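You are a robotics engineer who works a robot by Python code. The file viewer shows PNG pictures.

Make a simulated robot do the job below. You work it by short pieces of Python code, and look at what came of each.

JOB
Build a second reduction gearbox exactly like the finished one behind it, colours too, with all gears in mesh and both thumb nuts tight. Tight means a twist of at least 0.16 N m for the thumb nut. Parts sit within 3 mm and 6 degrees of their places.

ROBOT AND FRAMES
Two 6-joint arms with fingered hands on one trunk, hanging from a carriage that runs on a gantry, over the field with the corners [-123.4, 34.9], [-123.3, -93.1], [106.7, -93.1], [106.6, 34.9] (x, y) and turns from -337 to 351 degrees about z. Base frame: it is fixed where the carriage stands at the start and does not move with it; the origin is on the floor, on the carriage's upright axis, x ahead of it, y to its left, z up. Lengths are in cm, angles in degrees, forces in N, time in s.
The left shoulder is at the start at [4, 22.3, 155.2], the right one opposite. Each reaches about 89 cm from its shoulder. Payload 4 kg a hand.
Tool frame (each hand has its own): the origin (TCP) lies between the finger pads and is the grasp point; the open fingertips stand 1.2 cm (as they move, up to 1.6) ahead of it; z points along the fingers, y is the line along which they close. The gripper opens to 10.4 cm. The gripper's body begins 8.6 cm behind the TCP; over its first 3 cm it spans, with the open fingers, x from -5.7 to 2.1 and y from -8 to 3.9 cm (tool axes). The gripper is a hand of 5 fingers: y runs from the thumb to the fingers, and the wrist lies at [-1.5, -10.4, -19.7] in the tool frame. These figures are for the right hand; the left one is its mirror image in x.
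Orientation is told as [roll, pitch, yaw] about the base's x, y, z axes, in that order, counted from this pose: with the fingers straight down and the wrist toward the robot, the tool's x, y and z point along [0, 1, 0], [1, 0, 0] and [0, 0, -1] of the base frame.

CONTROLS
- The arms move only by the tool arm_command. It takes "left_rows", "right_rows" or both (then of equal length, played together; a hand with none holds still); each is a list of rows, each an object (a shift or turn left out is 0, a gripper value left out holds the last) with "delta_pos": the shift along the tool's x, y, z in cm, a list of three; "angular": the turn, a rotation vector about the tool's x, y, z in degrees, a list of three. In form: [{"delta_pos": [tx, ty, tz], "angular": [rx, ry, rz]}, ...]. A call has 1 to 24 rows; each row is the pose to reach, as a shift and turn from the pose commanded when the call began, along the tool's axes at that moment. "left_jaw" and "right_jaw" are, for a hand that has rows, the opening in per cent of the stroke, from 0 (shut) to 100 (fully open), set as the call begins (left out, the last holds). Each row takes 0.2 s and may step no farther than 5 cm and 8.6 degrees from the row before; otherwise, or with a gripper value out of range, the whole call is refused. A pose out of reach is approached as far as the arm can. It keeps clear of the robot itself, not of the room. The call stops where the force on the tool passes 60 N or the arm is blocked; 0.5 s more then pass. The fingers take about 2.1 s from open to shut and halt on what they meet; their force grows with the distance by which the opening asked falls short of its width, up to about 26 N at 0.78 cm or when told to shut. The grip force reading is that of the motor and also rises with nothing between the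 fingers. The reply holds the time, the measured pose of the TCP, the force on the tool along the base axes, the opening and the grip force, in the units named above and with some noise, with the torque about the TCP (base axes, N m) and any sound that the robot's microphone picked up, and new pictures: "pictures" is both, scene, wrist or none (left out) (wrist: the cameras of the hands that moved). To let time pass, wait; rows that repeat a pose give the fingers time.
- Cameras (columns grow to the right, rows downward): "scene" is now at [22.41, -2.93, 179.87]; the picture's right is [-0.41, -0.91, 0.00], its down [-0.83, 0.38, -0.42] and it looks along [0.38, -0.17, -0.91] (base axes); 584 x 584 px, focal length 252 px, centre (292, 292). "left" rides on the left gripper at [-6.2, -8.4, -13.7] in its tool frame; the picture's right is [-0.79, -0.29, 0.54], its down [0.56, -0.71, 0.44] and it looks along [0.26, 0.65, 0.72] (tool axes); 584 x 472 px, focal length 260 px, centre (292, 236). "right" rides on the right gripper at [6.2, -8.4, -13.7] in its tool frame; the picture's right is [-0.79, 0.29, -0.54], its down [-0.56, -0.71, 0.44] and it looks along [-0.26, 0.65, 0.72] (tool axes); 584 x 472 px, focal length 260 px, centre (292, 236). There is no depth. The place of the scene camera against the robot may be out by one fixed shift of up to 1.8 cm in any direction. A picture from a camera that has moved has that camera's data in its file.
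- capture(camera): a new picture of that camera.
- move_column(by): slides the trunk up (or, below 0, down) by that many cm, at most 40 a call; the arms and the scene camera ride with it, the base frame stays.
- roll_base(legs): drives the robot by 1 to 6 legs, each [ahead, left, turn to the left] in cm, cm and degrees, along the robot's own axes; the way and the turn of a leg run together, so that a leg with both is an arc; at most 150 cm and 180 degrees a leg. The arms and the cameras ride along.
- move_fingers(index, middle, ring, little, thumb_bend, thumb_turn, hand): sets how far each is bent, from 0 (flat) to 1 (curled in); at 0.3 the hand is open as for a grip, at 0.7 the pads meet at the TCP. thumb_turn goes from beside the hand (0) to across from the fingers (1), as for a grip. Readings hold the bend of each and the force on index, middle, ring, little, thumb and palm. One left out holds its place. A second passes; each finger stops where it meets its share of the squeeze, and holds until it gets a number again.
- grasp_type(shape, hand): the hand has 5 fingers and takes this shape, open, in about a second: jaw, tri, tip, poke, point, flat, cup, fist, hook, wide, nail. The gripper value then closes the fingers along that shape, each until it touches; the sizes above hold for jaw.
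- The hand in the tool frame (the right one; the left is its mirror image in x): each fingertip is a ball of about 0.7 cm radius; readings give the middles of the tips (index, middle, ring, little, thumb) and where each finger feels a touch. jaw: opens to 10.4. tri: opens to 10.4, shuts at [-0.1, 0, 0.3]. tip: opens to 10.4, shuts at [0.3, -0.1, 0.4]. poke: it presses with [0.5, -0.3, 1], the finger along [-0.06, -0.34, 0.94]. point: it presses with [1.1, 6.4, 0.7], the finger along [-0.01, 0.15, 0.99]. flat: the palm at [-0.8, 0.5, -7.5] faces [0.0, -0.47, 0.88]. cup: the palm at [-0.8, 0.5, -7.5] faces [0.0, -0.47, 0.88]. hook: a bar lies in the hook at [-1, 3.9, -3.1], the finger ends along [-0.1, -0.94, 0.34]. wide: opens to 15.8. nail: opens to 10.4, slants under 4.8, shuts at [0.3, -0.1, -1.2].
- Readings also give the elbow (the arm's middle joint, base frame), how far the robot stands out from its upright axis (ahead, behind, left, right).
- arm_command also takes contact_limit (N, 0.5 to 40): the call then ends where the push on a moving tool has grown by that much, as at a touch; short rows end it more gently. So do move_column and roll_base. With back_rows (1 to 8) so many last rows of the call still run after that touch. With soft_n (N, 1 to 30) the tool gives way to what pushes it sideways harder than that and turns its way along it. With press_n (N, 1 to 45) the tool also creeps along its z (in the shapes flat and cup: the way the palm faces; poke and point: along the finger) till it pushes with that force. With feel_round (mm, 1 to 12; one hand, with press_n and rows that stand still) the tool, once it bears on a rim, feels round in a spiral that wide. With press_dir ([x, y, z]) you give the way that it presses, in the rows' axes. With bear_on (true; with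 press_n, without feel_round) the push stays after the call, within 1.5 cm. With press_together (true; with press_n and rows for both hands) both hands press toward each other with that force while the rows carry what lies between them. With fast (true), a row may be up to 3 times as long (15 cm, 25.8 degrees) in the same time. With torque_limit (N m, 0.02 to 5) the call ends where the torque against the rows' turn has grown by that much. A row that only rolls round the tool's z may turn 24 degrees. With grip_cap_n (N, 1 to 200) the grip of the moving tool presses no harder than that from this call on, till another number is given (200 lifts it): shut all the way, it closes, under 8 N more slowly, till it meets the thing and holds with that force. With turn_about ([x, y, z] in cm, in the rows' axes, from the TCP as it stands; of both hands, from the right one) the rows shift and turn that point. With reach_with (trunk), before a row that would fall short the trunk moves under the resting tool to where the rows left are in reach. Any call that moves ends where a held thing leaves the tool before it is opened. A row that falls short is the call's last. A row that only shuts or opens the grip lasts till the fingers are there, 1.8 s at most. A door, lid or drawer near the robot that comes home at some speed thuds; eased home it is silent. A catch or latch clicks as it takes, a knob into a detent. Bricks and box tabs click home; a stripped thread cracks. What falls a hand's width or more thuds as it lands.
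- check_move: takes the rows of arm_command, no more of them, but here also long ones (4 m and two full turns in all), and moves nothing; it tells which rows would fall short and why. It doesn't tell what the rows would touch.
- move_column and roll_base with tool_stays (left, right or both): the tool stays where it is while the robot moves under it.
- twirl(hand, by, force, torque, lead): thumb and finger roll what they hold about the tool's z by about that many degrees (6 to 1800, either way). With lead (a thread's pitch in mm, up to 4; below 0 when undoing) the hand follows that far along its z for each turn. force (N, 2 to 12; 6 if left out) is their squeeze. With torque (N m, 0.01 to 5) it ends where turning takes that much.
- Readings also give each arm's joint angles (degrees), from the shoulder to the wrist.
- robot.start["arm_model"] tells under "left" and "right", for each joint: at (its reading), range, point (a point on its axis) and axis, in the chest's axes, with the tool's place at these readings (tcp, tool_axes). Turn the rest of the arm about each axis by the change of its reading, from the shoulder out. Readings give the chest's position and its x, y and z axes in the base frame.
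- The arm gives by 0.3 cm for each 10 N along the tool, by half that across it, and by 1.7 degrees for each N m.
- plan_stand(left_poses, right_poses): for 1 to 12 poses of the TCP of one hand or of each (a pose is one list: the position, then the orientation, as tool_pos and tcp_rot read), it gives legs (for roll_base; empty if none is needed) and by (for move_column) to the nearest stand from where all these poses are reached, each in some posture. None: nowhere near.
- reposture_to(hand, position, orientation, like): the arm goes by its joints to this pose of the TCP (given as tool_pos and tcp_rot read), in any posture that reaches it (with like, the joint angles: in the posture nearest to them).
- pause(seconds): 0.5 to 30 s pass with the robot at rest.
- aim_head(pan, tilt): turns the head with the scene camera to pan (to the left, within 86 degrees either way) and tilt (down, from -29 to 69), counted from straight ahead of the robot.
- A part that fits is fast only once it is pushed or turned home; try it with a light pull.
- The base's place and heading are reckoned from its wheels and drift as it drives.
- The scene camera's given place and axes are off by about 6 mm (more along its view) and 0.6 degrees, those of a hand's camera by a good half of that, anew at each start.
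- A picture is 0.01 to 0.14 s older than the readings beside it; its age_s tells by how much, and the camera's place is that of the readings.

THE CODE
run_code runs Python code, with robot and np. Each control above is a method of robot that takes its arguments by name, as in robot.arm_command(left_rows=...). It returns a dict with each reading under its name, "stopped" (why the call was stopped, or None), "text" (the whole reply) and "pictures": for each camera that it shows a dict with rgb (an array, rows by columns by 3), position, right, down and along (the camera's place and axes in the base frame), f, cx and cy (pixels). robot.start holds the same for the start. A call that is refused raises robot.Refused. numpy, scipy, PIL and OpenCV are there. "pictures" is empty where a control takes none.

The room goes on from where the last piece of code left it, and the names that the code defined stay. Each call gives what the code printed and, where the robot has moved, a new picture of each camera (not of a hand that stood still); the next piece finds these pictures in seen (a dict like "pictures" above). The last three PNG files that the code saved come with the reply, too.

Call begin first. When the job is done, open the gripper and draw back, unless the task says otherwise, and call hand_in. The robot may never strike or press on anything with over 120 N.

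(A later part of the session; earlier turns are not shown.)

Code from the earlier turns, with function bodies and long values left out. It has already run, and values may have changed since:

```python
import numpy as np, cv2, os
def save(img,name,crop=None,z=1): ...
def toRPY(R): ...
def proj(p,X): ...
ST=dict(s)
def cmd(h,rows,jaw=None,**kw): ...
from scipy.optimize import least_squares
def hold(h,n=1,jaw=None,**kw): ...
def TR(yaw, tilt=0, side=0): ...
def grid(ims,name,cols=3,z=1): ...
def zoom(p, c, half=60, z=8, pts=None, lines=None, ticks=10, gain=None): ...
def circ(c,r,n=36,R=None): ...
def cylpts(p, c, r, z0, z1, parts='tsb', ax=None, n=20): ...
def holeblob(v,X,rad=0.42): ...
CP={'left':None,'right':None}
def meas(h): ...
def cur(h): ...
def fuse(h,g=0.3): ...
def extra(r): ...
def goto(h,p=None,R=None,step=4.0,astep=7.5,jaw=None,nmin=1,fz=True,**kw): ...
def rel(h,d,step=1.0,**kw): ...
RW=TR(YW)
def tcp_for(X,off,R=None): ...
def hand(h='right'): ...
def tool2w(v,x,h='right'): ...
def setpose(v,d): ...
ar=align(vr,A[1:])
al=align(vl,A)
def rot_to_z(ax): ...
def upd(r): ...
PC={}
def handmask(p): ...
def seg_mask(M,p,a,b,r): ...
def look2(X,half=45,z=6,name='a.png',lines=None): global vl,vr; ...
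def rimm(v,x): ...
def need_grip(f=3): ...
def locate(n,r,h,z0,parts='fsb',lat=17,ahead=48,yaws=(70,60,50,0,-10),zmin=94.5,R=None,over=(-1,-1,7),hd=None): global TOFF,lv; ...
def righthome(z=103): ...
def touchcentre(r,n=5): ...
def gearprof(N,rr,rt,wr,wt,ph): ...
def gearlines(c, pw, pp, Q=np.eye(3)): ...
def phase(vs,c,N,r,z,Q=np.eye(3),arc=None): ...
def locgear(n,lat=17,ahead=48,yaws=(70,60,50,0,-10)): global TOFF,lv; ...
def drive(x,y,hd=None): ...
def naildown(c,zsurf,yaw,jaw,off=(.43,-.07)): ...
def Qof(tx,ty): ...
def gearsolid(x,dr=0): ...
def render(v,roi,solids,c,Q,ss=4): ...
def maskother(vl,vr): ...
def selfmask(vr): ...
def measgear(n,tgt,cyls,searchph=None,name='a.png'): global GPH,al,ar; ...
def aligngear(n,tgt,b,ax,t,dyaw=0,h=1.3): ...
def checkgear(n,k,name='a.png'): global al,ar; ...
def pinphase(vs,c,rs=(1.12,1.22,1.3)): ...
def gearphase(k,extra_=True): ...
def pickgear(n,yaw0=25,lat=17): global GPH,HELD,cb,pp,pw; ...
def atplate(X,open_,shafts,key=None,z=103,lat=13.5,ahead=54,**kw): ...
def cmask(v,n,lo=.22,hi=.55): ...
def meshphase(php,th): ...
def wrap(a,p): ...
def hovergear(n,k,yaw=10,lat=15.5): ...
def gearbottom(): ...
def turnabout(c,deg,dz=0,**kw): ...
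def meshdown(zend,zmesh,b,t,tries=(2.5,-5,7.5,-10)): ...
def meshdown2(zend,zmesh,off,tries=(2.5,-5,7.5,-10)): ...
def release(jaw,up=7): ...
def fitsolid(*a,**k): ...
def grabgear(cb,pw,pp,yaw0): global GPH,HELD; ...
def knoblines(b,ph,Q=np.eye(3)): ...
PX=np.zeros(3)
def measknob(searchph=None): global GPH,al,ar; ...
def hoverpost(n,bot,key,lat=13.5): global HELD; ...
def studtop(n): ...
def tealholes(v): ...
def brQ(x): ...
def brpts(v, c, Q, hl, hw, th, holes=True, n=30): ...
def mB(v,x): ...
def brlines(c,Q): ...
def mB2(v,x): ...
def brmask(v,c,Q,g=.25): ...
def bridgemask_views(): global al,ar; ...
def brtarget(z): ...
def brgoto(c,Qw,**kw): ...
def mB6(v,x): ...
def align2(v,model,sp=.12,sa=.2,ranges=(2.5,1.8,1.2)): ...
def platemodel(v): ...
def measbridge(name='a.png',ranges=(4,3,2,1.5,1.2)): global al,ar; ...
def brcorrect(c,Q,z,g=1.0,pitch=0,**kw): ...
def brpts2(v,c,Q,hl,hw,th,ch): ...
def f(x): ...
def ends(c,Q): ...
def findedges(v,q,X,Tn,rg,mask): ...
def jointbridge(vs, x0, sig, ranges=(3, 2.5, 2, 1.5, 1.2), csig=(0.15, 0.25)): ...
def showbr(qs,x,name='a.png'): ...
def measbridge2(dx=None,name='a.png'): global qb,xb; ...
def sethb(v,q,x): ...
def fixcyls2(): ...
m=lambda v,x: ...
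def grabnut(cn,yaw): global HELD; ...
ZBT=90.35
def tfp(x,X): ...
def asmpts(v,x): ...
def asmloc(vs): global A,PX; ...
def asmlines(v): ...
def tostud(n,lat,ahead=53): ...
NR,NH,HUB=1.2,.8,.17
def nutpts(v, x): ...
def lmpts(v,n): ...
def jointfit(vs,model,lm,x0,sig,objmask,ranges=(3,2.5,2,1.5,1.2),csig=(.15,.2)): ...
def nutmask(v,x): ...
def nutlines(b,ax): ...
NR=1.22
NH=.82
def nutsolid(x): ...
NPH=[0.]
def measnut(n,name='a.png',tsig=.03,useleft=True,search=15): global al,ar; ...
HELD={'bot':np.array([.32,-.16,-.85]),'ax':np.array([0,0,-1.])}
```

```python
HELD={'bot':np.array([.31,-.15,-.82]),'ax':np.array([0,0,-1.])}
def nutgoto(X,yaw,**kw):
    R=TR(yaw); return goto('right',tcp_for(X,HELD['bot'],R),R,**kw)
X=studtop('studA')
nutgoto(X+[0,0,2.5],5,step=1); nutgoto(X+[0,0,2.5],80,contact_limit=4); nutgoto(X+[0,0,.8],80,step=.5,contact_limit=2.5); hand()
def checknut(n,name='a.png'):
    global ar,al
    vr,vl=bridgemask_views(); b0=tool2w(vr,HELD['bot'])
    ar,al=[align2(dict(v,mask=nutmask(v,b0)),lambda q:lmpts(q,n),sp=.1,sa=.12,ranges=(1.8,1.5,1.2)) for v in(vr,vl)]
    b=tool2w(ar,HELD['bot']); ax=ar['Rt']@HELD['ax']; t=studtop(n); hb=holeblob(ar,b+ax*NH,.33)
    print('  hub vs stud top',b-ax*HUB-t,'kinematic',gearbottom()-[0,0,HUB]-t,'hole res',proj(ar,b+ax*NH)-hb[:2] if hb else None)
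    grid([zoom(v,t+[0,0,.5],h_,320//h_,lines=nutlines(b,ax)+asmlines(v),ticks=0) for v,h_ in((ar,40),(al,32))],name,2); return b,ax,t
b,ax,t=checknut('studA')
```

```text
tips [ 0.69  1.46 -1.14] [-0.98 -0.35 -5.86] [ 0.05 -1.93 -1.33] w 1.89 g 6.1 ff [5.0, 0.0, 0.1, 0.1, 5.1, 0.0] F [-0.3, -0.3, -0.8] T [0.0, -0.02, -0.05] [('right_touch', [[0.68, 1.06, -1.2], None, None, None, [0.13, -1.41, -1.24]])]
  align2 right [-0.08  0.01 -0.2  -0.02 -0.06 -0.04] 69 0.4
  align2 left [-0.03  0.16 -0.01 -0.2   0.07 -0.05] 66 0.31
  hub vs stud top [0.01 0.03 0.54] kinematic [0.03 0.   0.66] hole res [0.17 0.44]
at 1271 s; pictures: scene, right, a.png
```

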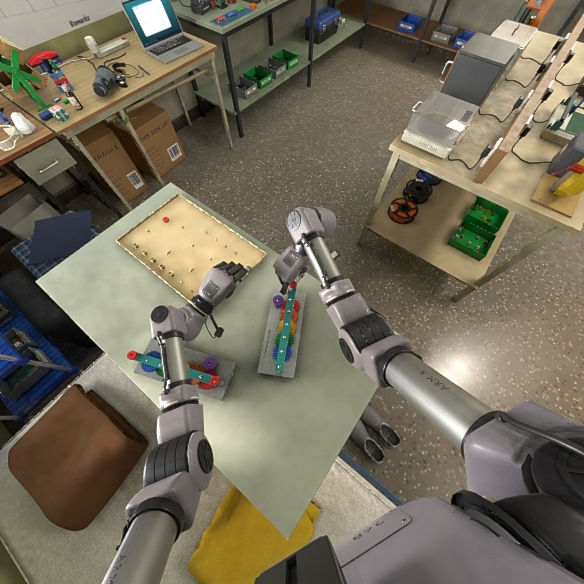

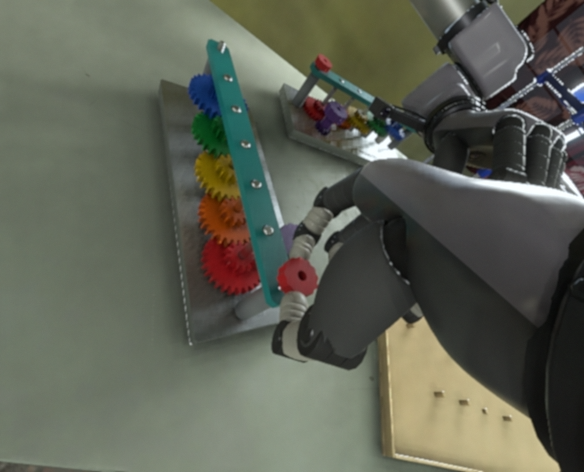

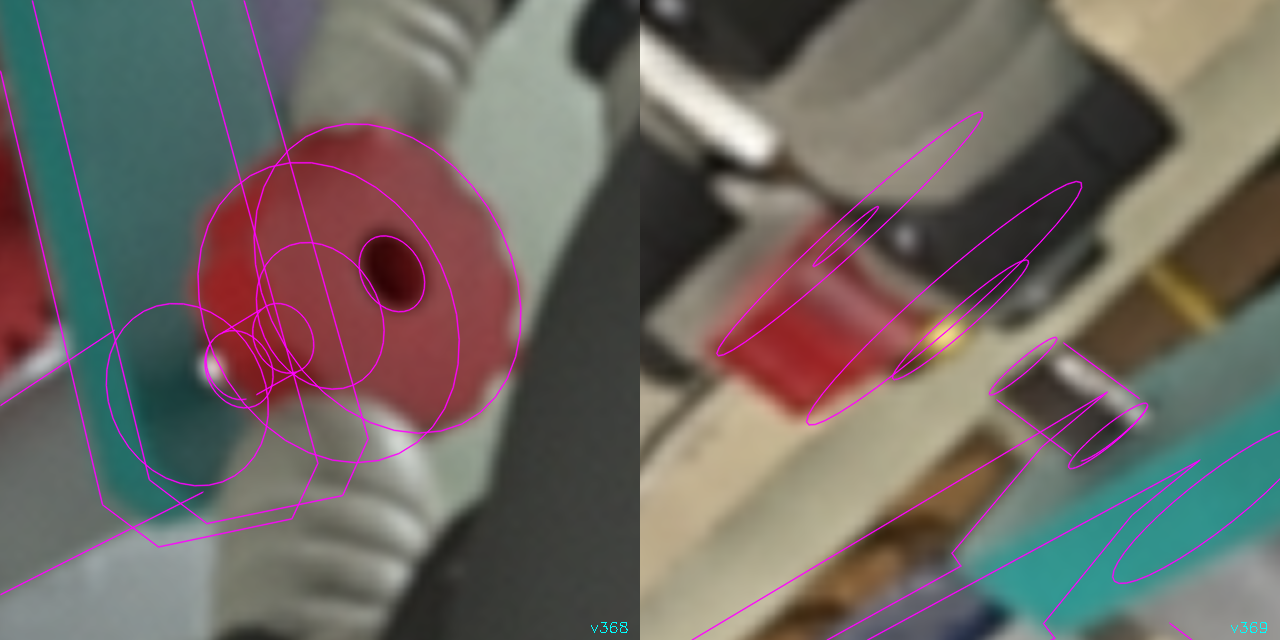

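```python
z0=cur('right')[0][2]
r=rel('right',[0,0,-1.1],step=.06,contact_limit=1.5); hand(); print(cur('right')[0][2]-z0); print(r['text'][-600:])
b,ax,t=checknut('studA')
```

```text
["stopped in row 18 (right hand): the force on the tool changed by as much as was asked; the commanded pose now lies on the row's line, as far along as the tool got"]
STOPPED stopped in row 18 (right hand): the force on the tool changed by as much as was asked; the commanded pose now lies on the row's line, as far along as the tool got
  tips [ 0.69  1.46 -1.14] [-0.98 -0.35 -5.86] [ 0.05 -1.93 -1.33] w 1.9 g 5.7 ff [5.5, 0.0, 0.1, 0.0, 5.5, 0.0] F [0.5, 0.9, 0.6] T [0.01, 0.01, -0.02] [('right_touch', [[0.68, 1.03, -1.31], None, None, None, [0.09, -1.42, -1.3]])]
-0.8719253915247691
.3]]
right_joint angles: [35.6, 1.1, 0.0, 63.4, 37.7, -108.2, -99.4]
right_elbow: [29.15, -17.03, 112.04]
right joints allow a turn about the tool's z of: [100.0, -50.0]
trunk travel left (down, up): [-55.4, 24.6]
robot x, y, heading: [16.54, 16.0, -27.7]
stands out: [63.5, 9.4, 28.6, 33.6]
chest position: [16.43, 15.84, 138.12]
chest axes: [[0.8845, -0.4666, 0.0], [0.4666, 0.8845, 0.0], [0.0, 0.0, 1.0]]
head pan, tilt: [-24.5, 65.2]
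stopped in row 18 (right hand): the force on the tool changed by as much as was asked; the commanded pose now lies on the row's line, as far along as the tool got
  align2 right [-0.04 -0.12 -0.05 -0.   -0.01  0.02] 66 0.45
  align2 left [-0.02  0.02 -0.05 -0.05  0.06  0.01] 31 0.37
  hub vs stud top [ 0.1  -0.11 -0.26] kinematic [ 0.14  0.02 -0.21] hole res [0.08 0.62]
at 1276 s; pictures: scene, right, a.png
```

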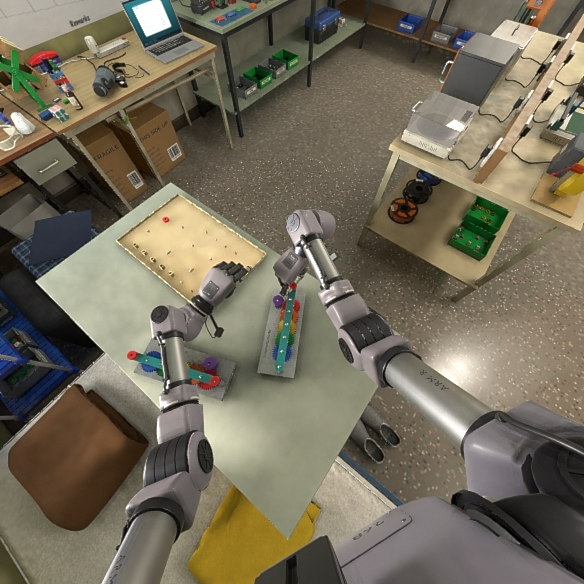

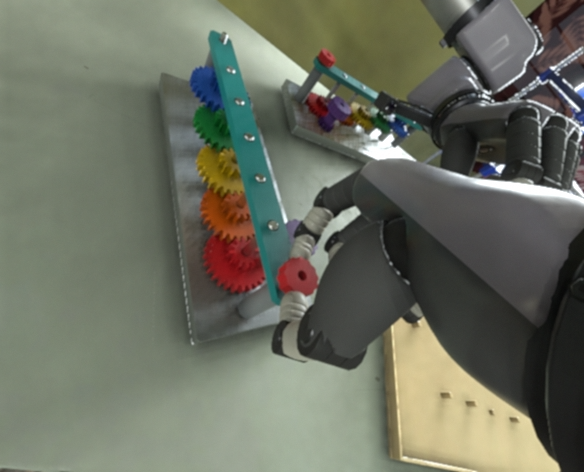

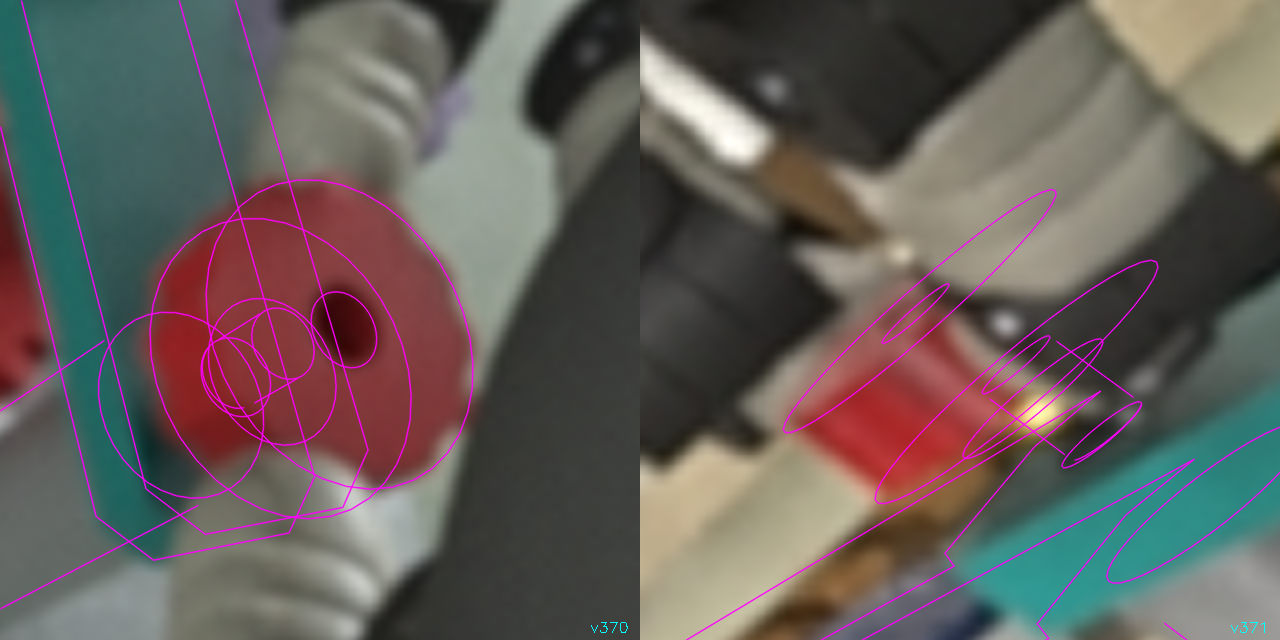

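```python
def wristturn(deg,step=6,**kw):
    n=int(np.ceil(abs(deg)/step)); rows=[{'delta_pos':[0,0,0],'angular':[0,0,float(deg*(i+1)/n)]} for i in range(n)]
    r=cmd('right',rows,turn_about=[float(a) for a in HELD['bot']],**kw); CP['right']=None; print('  turn',r['stopped'],extra(r),meas('right')[0],toRPY(meas('right')[1])); return r
print(meas('right')[0])
r=hold('right',3,press_n=2.5); CP['right']=None; print(extra(r),meas('right')[0]); hand()
r=wristturn(88,press_n=2.5,torque_limit=.1); hand()
b,ax,t=checknut('studA')
```

```text
[ 54.85 -25.84  90.24]
[] [ 54.88 -25.85  90.19]
  tips [ 0.69  1.46 -1.14] [-0.98 -0.35 -5.86] [ 0.05 -1.93 -1.33] w 1.95 g 6.3 ff [6.4, 0.0, 0.0, 0.1, 5.5, 0.0] F [-1.5, 1.2, 2.0] T [-0.02, -0.02, 0.0] [('right_touch', [[0.67, 1.01, -1.18], None, None, None, [0.06, -1.29, -1.29]])]
  turn None [] [ 54.61 -26.22  90.06] [ 0.26 -0.29 -7.87]
  tips [ 0.68  1.48 -1.21] [-0.98 -0.35 -5.86] [-0.02 -2.02 -1.36] w 1.95 g 6.1 ff [5.1, 0.0, 0.1, 0.0, 6.6, 0.0] F [-1.4, -0.3, 2.0] T [-0.02, -0.03, 0.03] [('right_touch', [[0.53, 0.87, -1.22], None, None, None, [0.09, -1.4, -1.32]])]
  align2 right [ 0.04 -0.02 -0.02 -0.39  0.12  0.2 ] 54 0.63
  align2 left [-0.02  0.03 -0.06 -0.04  0.05 -0.01] 33 0.36
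  hub vs stud top [ 0.06 -0.03 -0.43] kinematic [ 0.11  0.05 -0.39] hole res [-0.72  0.53]
at 1281 s; pictures: scene, right, a.png
```

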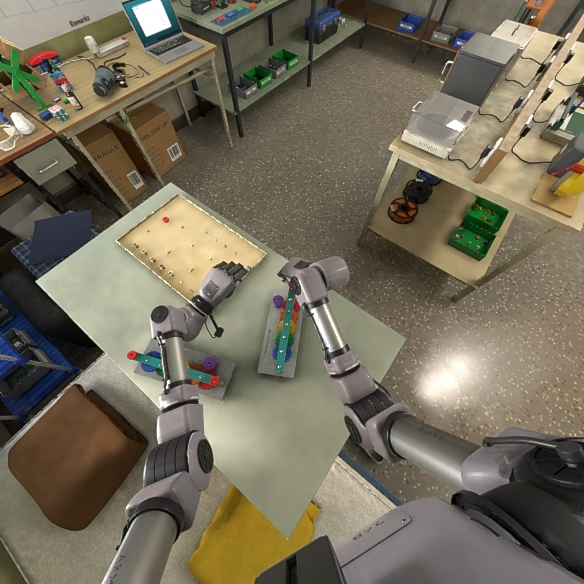

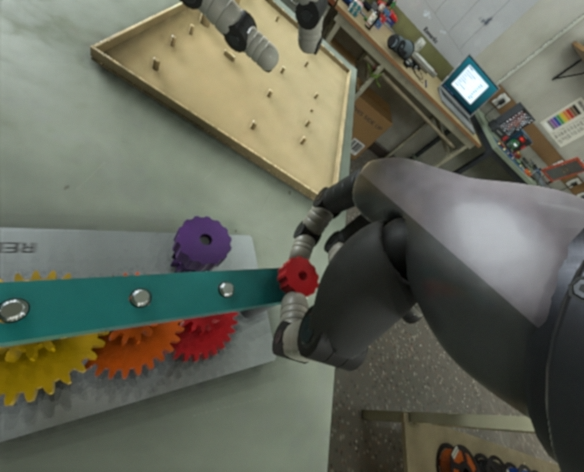

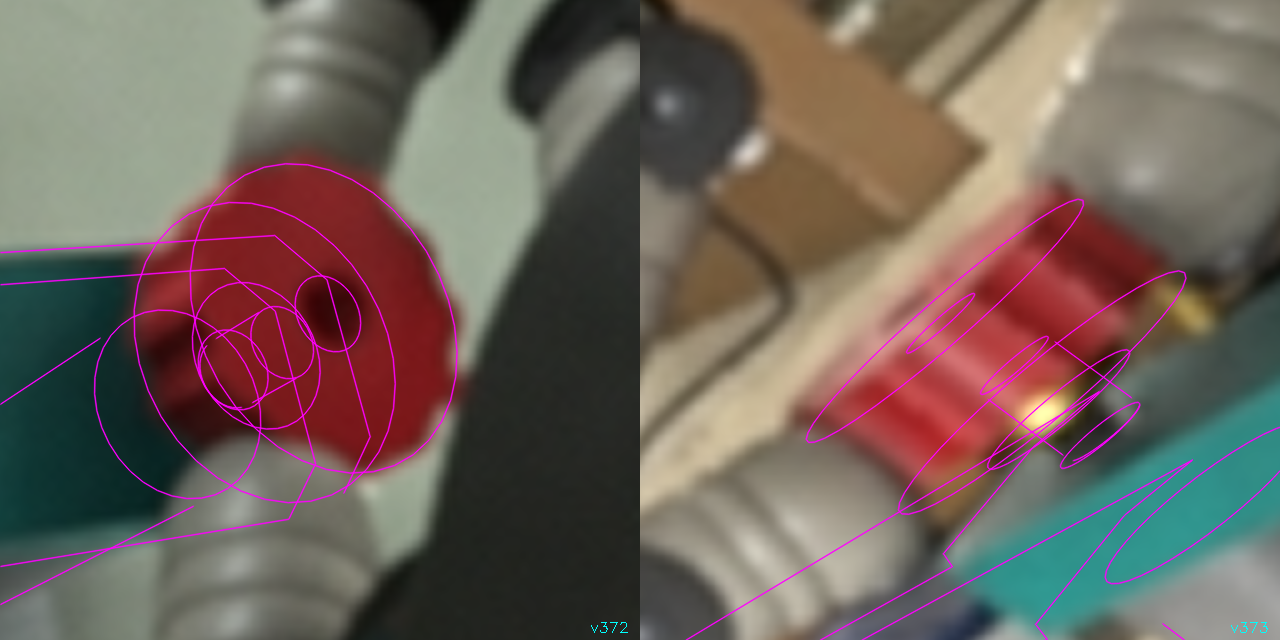

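```python
z0=cur('right')[0][2]
r=rel('right',[0,0,.5],step=.05,contact_limit=4.0); print(cur('right')[0][2]-z0); r=upd(robot.pause(seconds=1)); hand()
b,ax,t=checknut('studA')
```

```text
["stopped in row 9 (right hand): the force on the tool changed by as much as was asked; the commanded pose now lies on the row's line, as far along as the tool got"]
STOPPED stopped in row 9 (right hand): the force on the tool changed by as much as was asked; the commanded pose now lies on the row's line, as far along as the tool got
0.14973002069363872
  tips [ 0.64  1.49 -1.19] [-0.98 -0.35 -5.86] [ 0.02 -1.91 -1.26] w 1.84 g 6.0 ff [4.9, 0.0, 0.0, 0.1, 4.6, 0.1] F [0.1, -0.4, -2.0] T [-0.03, 0.0, 0.02] [('right_touch', [[0.64, 1.01, -1.21], None, None, None, [0.04, -1.43, -1.32]])]
  align2 right [ 0.13  0.03 -0.02 -0.73  0.05  0.15] 48 0.56
  align2 left [-0.02  0.03 -0.06 -0.03  0.04 -0.  ] 37 0.35
  hub vs stud top [ 0.08 -0.04 -0.33] kinematic [ 0.12  0.02 -0.24] hole res [-0.02 -0.08]
at 1285 s; pictures: scene, a.png
```

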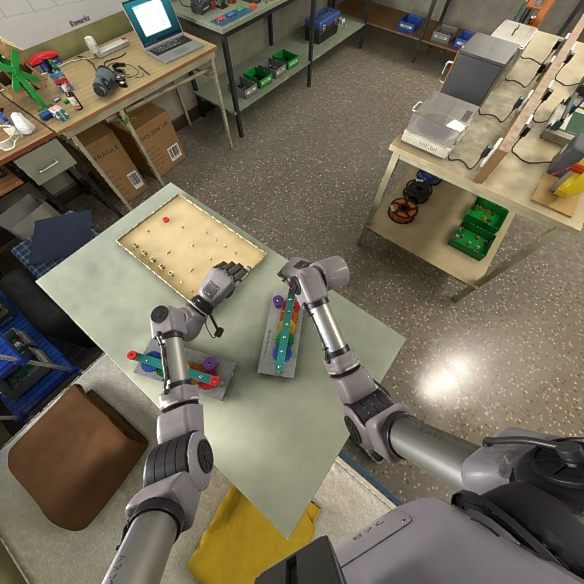

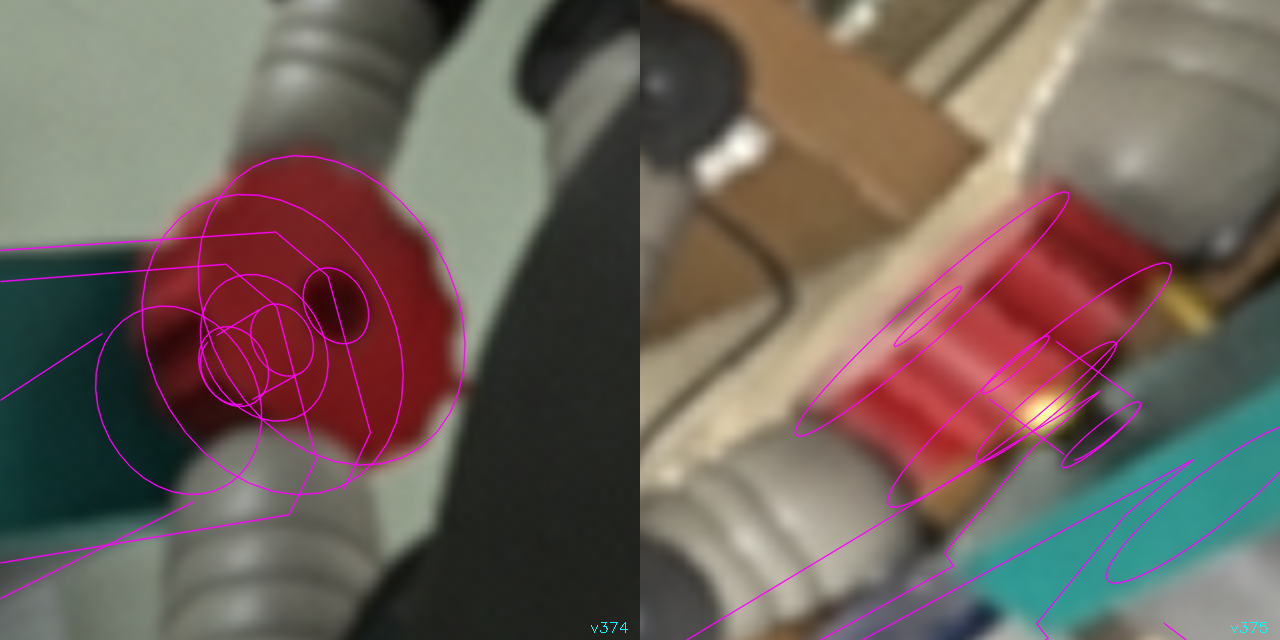

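```python
NC=gearbottom(); print(NC)
rel('right',[0,0,-.08],step=.1); hold('right',1,jaw=36); hand()
release(None,4)
upd(robot.grasp_type(shape='tip',hand='right'))
TIP=np.array([.3,-.1,.4]); cN=np.r_[(NC[:2]+PC['studA'][:2])/2+[.03,0],NC[2]+.4]
goto('right',tcp_for(cN+[0,0,3.5],TIP),RW,jaw=36); r=goto('right',tcp_for(cN,TIP),RW,step=.5,contact_limit=2.5,fz=False); hand()
look2(cN,32,10,'b.png')
r=upd(robot.twirl(hand='right',by=720,force=5,torque=.06,lead=1.0)); CP['right']=None; print(r['text']); 
look2(cN,32,10,'a.png')
```

```text
[ 54.51 -25.94  91.03]
  tips [ 0.82  2.51 -1.16] [-1.   -0.37 -4.77] [-0.01 -2.76 -1.35] w 3.81 g 0.1 ff [0.0, 0.0, 0.0, 0.1, 0.0, 0.1] F [-0.5, 0.4, 0.1] T [0.04, 0.01, -0.01] []
  tips [ 0.82  2.51 -1.16] [-1.   -0.37 -4.77] [-0.01 -2.76 -1.35] w 3.81 g 0.1 ff [0.0, 0.0, 0.0, 0.1, 0.0, 0.1] F [-0.5, 0.4, 0.1] T [0.04, 0.01, -0.01] []
  tips [0.86 2.53 0.45] [-1.01 -0.33 -4.68] [-0.02 -2.57  0.22] w 3.75 g 0.0 ff [0.0, 0.0, 0.0, 0.0, 0.1, 0.0] F [0.3, -0.3, 0.1] T [0.0, -0.01, -0.01] []
time: 1361.6
left_tool_pos: [66.71, -18.6, 97.16]
left_tcp_rot: [26.8, -58.8, -113.5]
left_force: [0.4, -0.1, 0.3]
left_mean force: [0.02, 0.15, 0.12]
left_ft_torque: [0.02, 0.0, 0.03]
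left_width: 2.2
left_grasp_force: 0.2
left_shape: tip
left_bend: [0.63, 0.93, 0.95, 0.96, 0.62, 1.0]
left_finger forces: [0.0, 0.0, 0.0, 0.1, 0.0, 0.0]
left_fingertips: [[-0.76, 1.66, 0.4], [1.0, -0.38, -4.75], [2.55, -0.71, -5.45], [4.19, -1.0, -6.11], [0.03, -1.97, 0.26]]
left_joint angles: [25.3, -8.5, 0.0, 61.3, 93.6, -61.3, -111.9]
left_elbow: [43.33, 21.09, 108.69]
right_tool_pos: [54.53, -25.8, 91.92]
right_tcp_rot: [1.3, 0.1, 8.0]
right_force: [0.2, -0.8, -0.5]
right_mean force: [-0.11, -0.02, 0.16]
right_ft_torque: [0.02, 0.03, 0.02]
right_width: 3.02
right_grasp_force: 0.1
right_shape: tip
right_bend: [0.58, 0.93, 0.95, 0.96, 0.59, 1.0]
right_finger forces: [0.1, 0.1, 0.0, 0.0, 0.0, 0.0]
right_fingertips: [[0.83, 2.25, 0.51], [-1.04, -0.46, -4.69], [-2.62, -0.7, -5.57], [-4.24, -0.93, -6.14], [-0.03, -2.37, 0.29]]
right_joint angles: [13.6, -2.5, 0.0, 97.5, 19.3, -81.1, -33.3]
right_elbow: [19.92, -9.79, 105.58]
trunk travel left (down, up): [-55.4, 24.6]
robot x, y, heading: [16.54, 16.0, -27.7]
stands out: [63.5, 9.4, 28.6, 31.3]
chest position: [16.43, 15.84, 138.12]
chest axes: [[0.8845, -0.4666, 0.0], [0.4666, 0.8845, 0.0], [0.0, 0.0, 1.0]]
head pan, tilt: [-24.5, 65.2]
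fingers rolled: 480.0
strokes: 8
at 1362 s; pictures: scene, right, b.png, a.png
```

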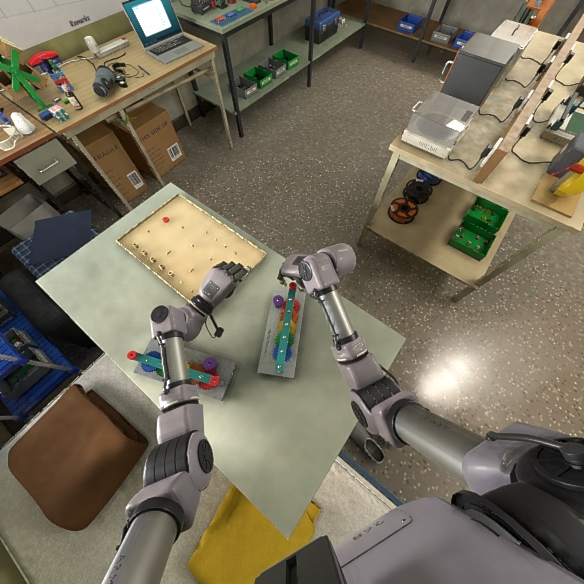

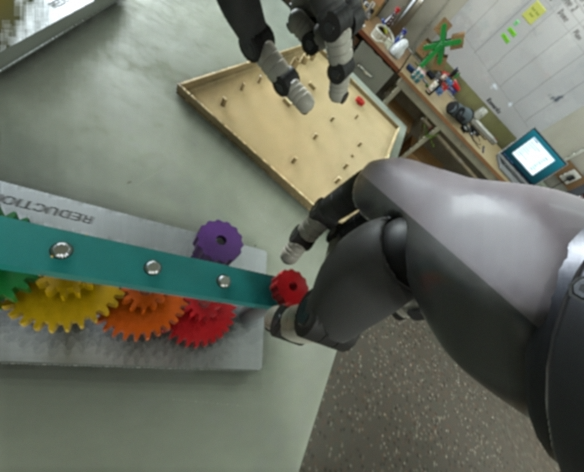

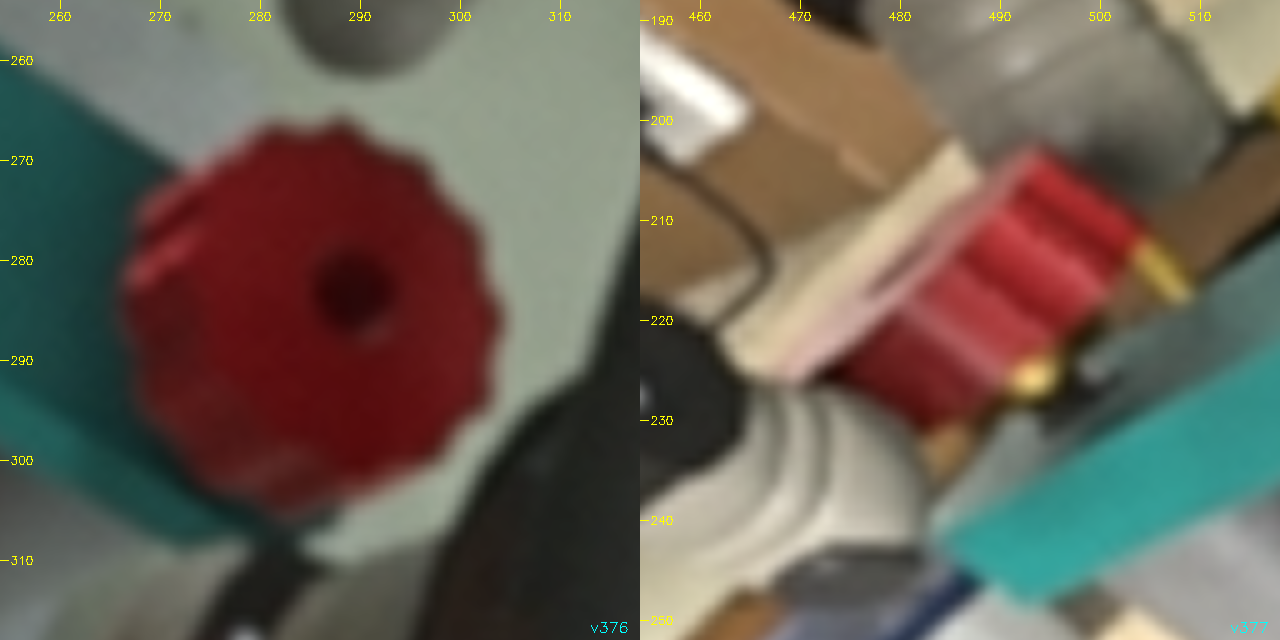

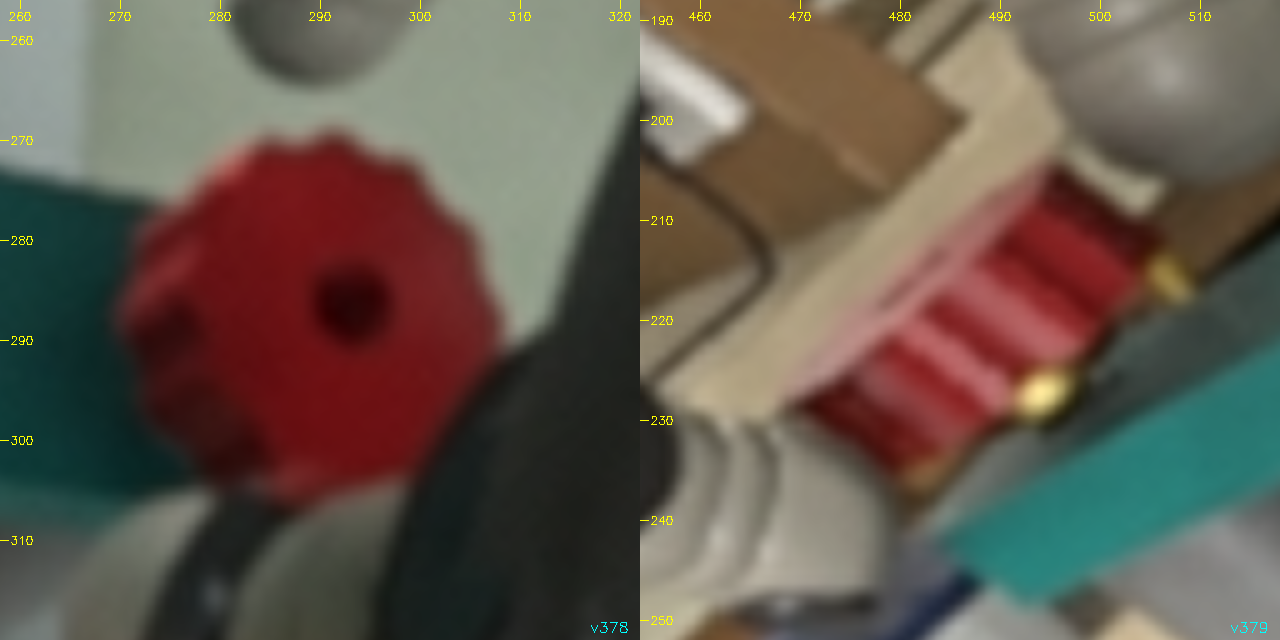

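```python
def twirlon(zmid,by=720,torque=.06,force=5,yaw=25):
    hold('right',1,jaw=36); R=TR(yaw)
    r=goto('right',tcp_for(np.r_[cN[:2],zmid],TIP,R),R,step=.5,contact_limit=3,fz=False); p0=meas('right')[0]
    r=upd(robot.twirl(hand='right',by=by,force=force,torque=torque,lead=1.0)); CP['right']=None
    print(r['stopped'],r['text'].split('head pan, tilt')[1].split('\n')[1:],p0,meas('right')[0],toRPY(meas('right')[1])); hand(); return r
r=twirlon(91.25)
look2(cN,32,10,'a.png')
```

```text
the grip shut on nothing ['fingers rolled: 0.0', 'strokes: 0', 'stopped: the grip shut on nothing'] [ 54.72 -26.13  91.47] [ 54.76 -26.11  91.5 ] [-0.51 -0.25 74.52]
  tips [0.74 2.2  0.39] [-1.01 -0.3  -5.7 ] [ 0.01 -1.7   0.3 ] w 2.37 g 5.1 ff [6.0, 0.1, 0.0, 0.1, 4.7, 0.0] F [0.5, -0.2, 0.6] T [0.06, 0.0, -0.07] [('right_touch', [[1.08, 2.28, 1.21], None, None, None, [0.15, -1.09, 0.34]])]
at 1384 s; pictures: scene, right, a.png
```

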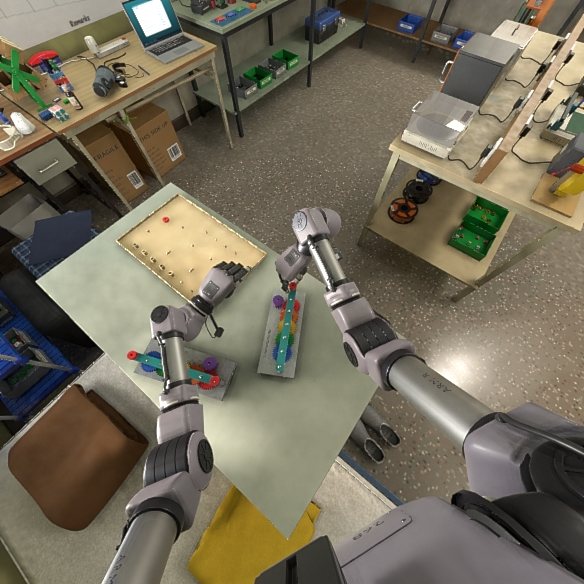

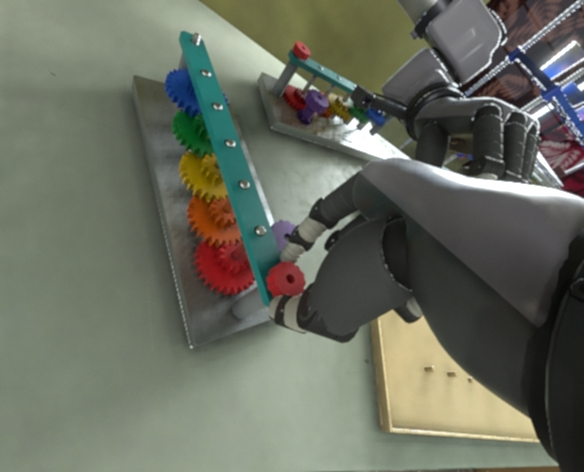

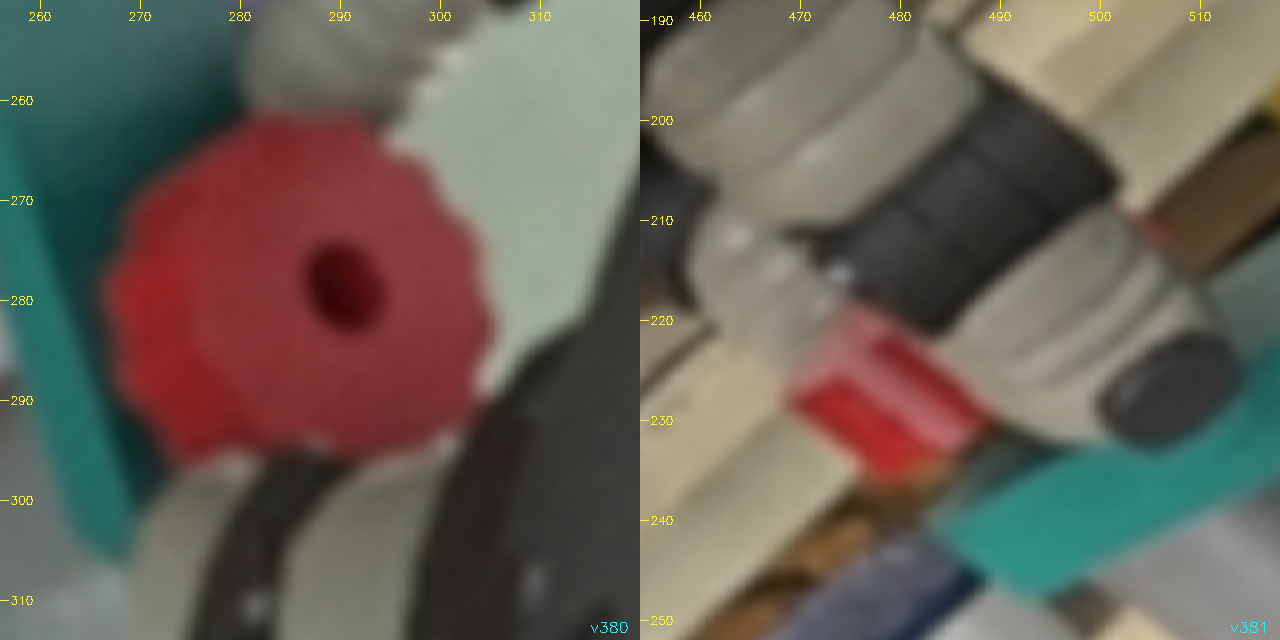

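```python
hold('right',1,jaw=42); hand(); rel('right',[0,0,4],step=1,contact_limit=3); 
upd(robot.grasp_type(shape='tri',hand='right'))
TRI=np.array([-.15,-.08,.37])
goto('right',tcp_for(np.r_[cN[:2],94.5],TRI,TR(5)),TR(5),jaw=42); fuse('right',.5)
def nutheight(n,name='a.png',z0=90.85):
    vr,vl=bridgemask_views(); b0=np.r_[PC[n][:2],z0]
    vv=[align2(dict(v,mask=nutmask(v,b0)),lambda q:lmpts(q,n),sp=.1,sa=.12,ranges=(1.8,1.5,1.2)) for v in(vr,vl)]
    al=dict(vv[1],mask=np.zeros((472,584),np.uint8))
    x,D_=fitsolid([al],'red',np.r_[b0,0,0,0],nutsolid,1.0,NH,[],free=(2,),prior=(.15,.15,.5,.03,.03,30)); print('  red underside',round(x[2],2),'gap under hub',round(x[2]-HUB-ZBT,2))
    grid([zoom(v,b0,h_,320//h_,lines=nutlines(x[:3],np.array([0,0,1.]))[:3]+asmlines(v)[:2],ticks=0) for v,h_ in zip(vv,(40,32))]+[zoom(vl,b0,32,10,ticks=0)],name,3); return x[2]
zn=nutheight('studA')
```

```text
tips [0.71 2.82 0.5 ] [-1.04 -0.45 -4.8 ] [-0.03 -3.01  0.31] w 4.16 g 0.2 ff [0.0, 0.0, 0.0, 0.0, 0.0, 0.0] F [-0.4, 0.2, 0.0] T [0.0, -0.01, 0.04] []
  align2 right [ 0.08 -0.06  0.05 -0.08  0.03 -0.1 ] 80 0.42
  align2 left [-0.03  0.03 -0.06 -0.15  0.08 -0.01] 39 0.4
  red underside 90.77 gap under hub 0.25
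at 1394 s; pictures: scene, right, a.png
```

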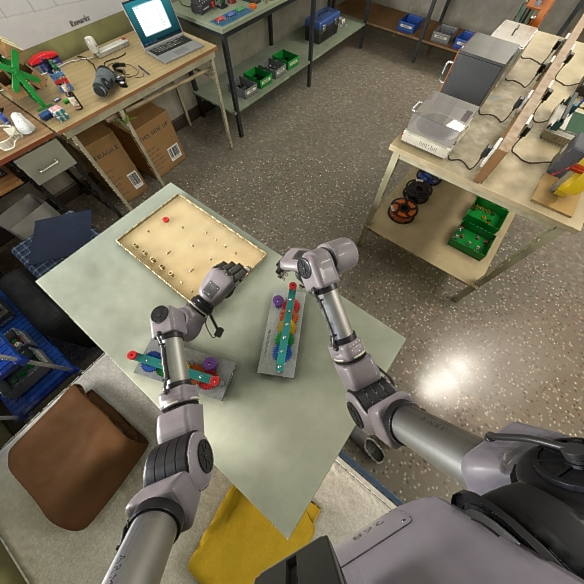

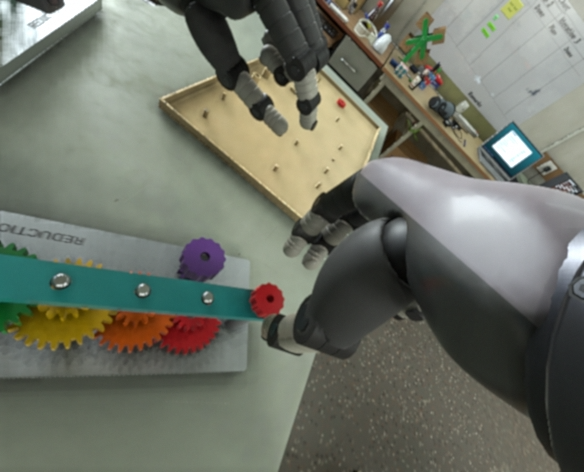

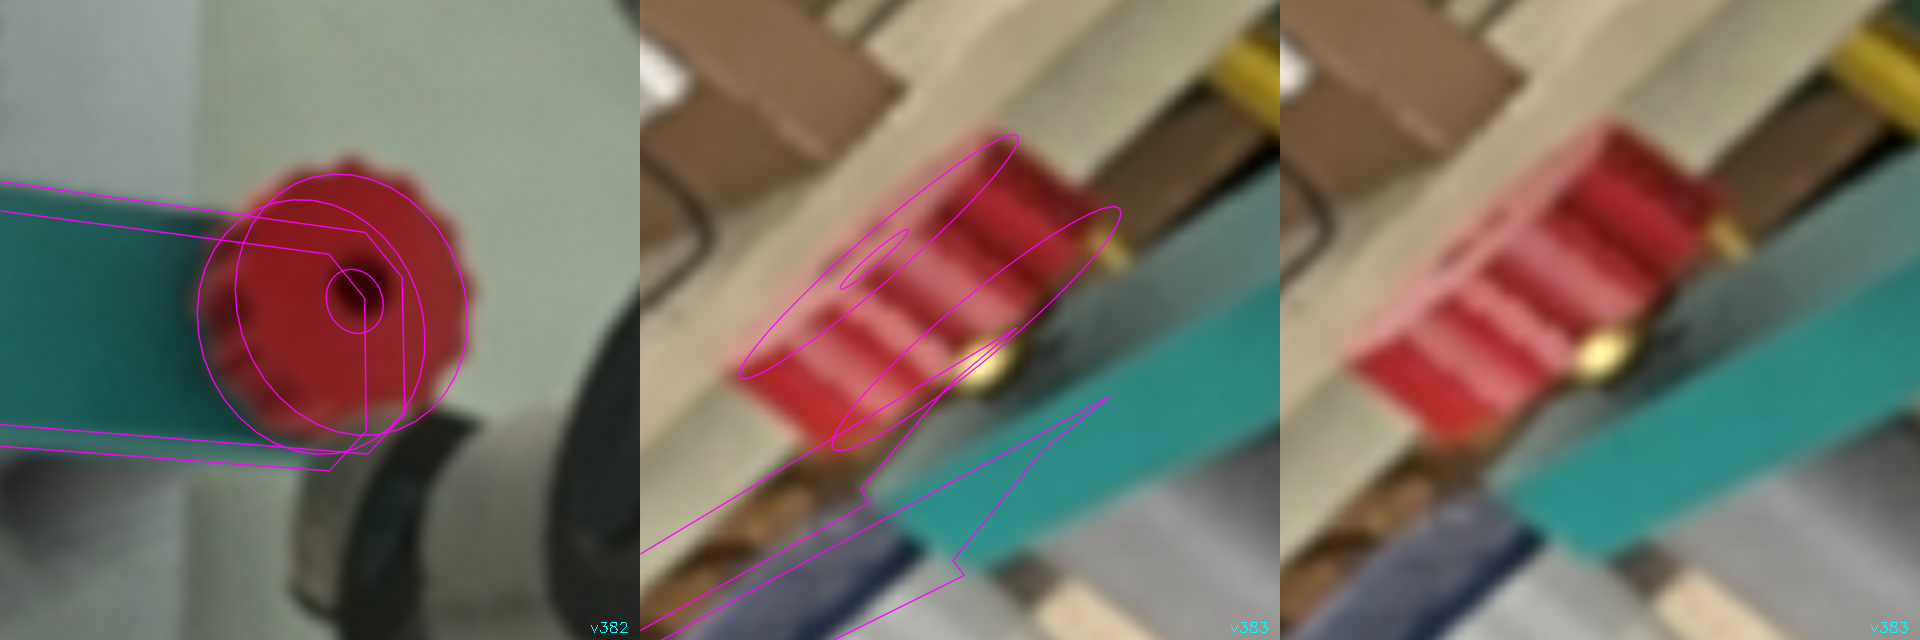

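```python
def nutpose(zc,yaw): R=TR(yaw); return tcp_for(np.r_[cN[:2],zc],TRI,R),R
def stroke(zc,y0=44,y1=-10,cap=8,tl=.07,verbose=False):
    p,R=nutpose(zc,y0); r=goto('right',p,R,step=1,astep=8,fz=False,jaw=34,contact_limit=3)
    if r['stopped']: hand(); raise RuntimeError('return touch')
    hold('right',1,jaw=0,grip_cap_n=cap); hold('right',2); f0=np.array(ST['right_force']); t=ST.get('right_touch')
    if verbose: hand()
    need_grip(3)
    p,R=nutpose(zc-(y0-y1)/3600,y1); r=goto('right',p,R,step=1,astep=6,fz=False,torque_limit=tl)
    yaw=toRPY(meas('right')[1])[2]; print('  z',round(zc,2),'yaw',round(yaw,1),'F0',f0,'F',ST['right_force'],'T',ST['right_ft_torque'],'ff',ST['right_finger forces'][:5],'tz',[round(a[2],2) for a in t if a] if t else None)
    if verbose: hand()
    if r['stopped']: return True
    hold('right',1,jaw=34); return False
print(cN)
p,R=nutpose(93,44); goto('right',p,R,jaw=36); fuse('right',.4)
zc=91.36
for i in range(3):
    done=stroke(zc,verbose=i==0); zc-=.015
    if done: break
look2(cN,32,10,'a.png')
```

```text
[ 54.48 -25.94  91.43]
  tips [0.7  1.52 0.44] [-1.03  1.38  0.37] [-0.02 -1.9   0.26] w 1.93 g 6.7 ff [2.1, 3.2, 0.0, 0.0, 4.9, 0.0] F [1.4, -0.6, 0.3] T [0.05, -0.01, 0.03] [('right_touch', [[0.5, 0.95, 0.37], [-0.64, 1.0, 0.39], None, None, [0.01, -1.31, 0.29]])]
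  z 91.36 yaw -10.2 F0 [ 1.4 -0.6  0.3] F [0.6, -0.7, 0.4] T [0.0, -0.02, 0.06] ff [3.4, 5.0, 0.0, 0.1, 7.6] tz [0.37, 0.39, 0.29]
  tips [0.7  1.52 0.44] [-1.01  1.34  0.31] [ 0.   -1.7   0.31] w 1.76 g 8.1 ff [3.4, 5.0, 0.0, 0.1, 7.6, 0.0] F [0.6, -0.7, 0.4] T [0.0, -0.02, 0.06] [('right_touch', [[0.41, 1.05, 0.41], [-0.85, 0.92, 0.29], None, None, [0.01, -1.3, 0.3]])]
  z 91.34 yaw -10.0 F0 [-1.3 -1.  -0.2] F [-1.9, -0.3, 0.4] T [0.02, 0.01, 0.01] ff [3.3, 3.0, 0.1, 0.0, 8.0] tz [0.36, 0.31, 0.25]
  z 91.33 yaw -10.1 F0 [1.7 1.6 1.8] F [1.1, -0.2, 1.8] T [0.01, -0.01, 0.0] ff [4.7, 2.7, 0.0, 0.0, 5.2] tz [0.42, 0.39, 0.23]
at 1420 s; pictures: scene, right, a.png
```

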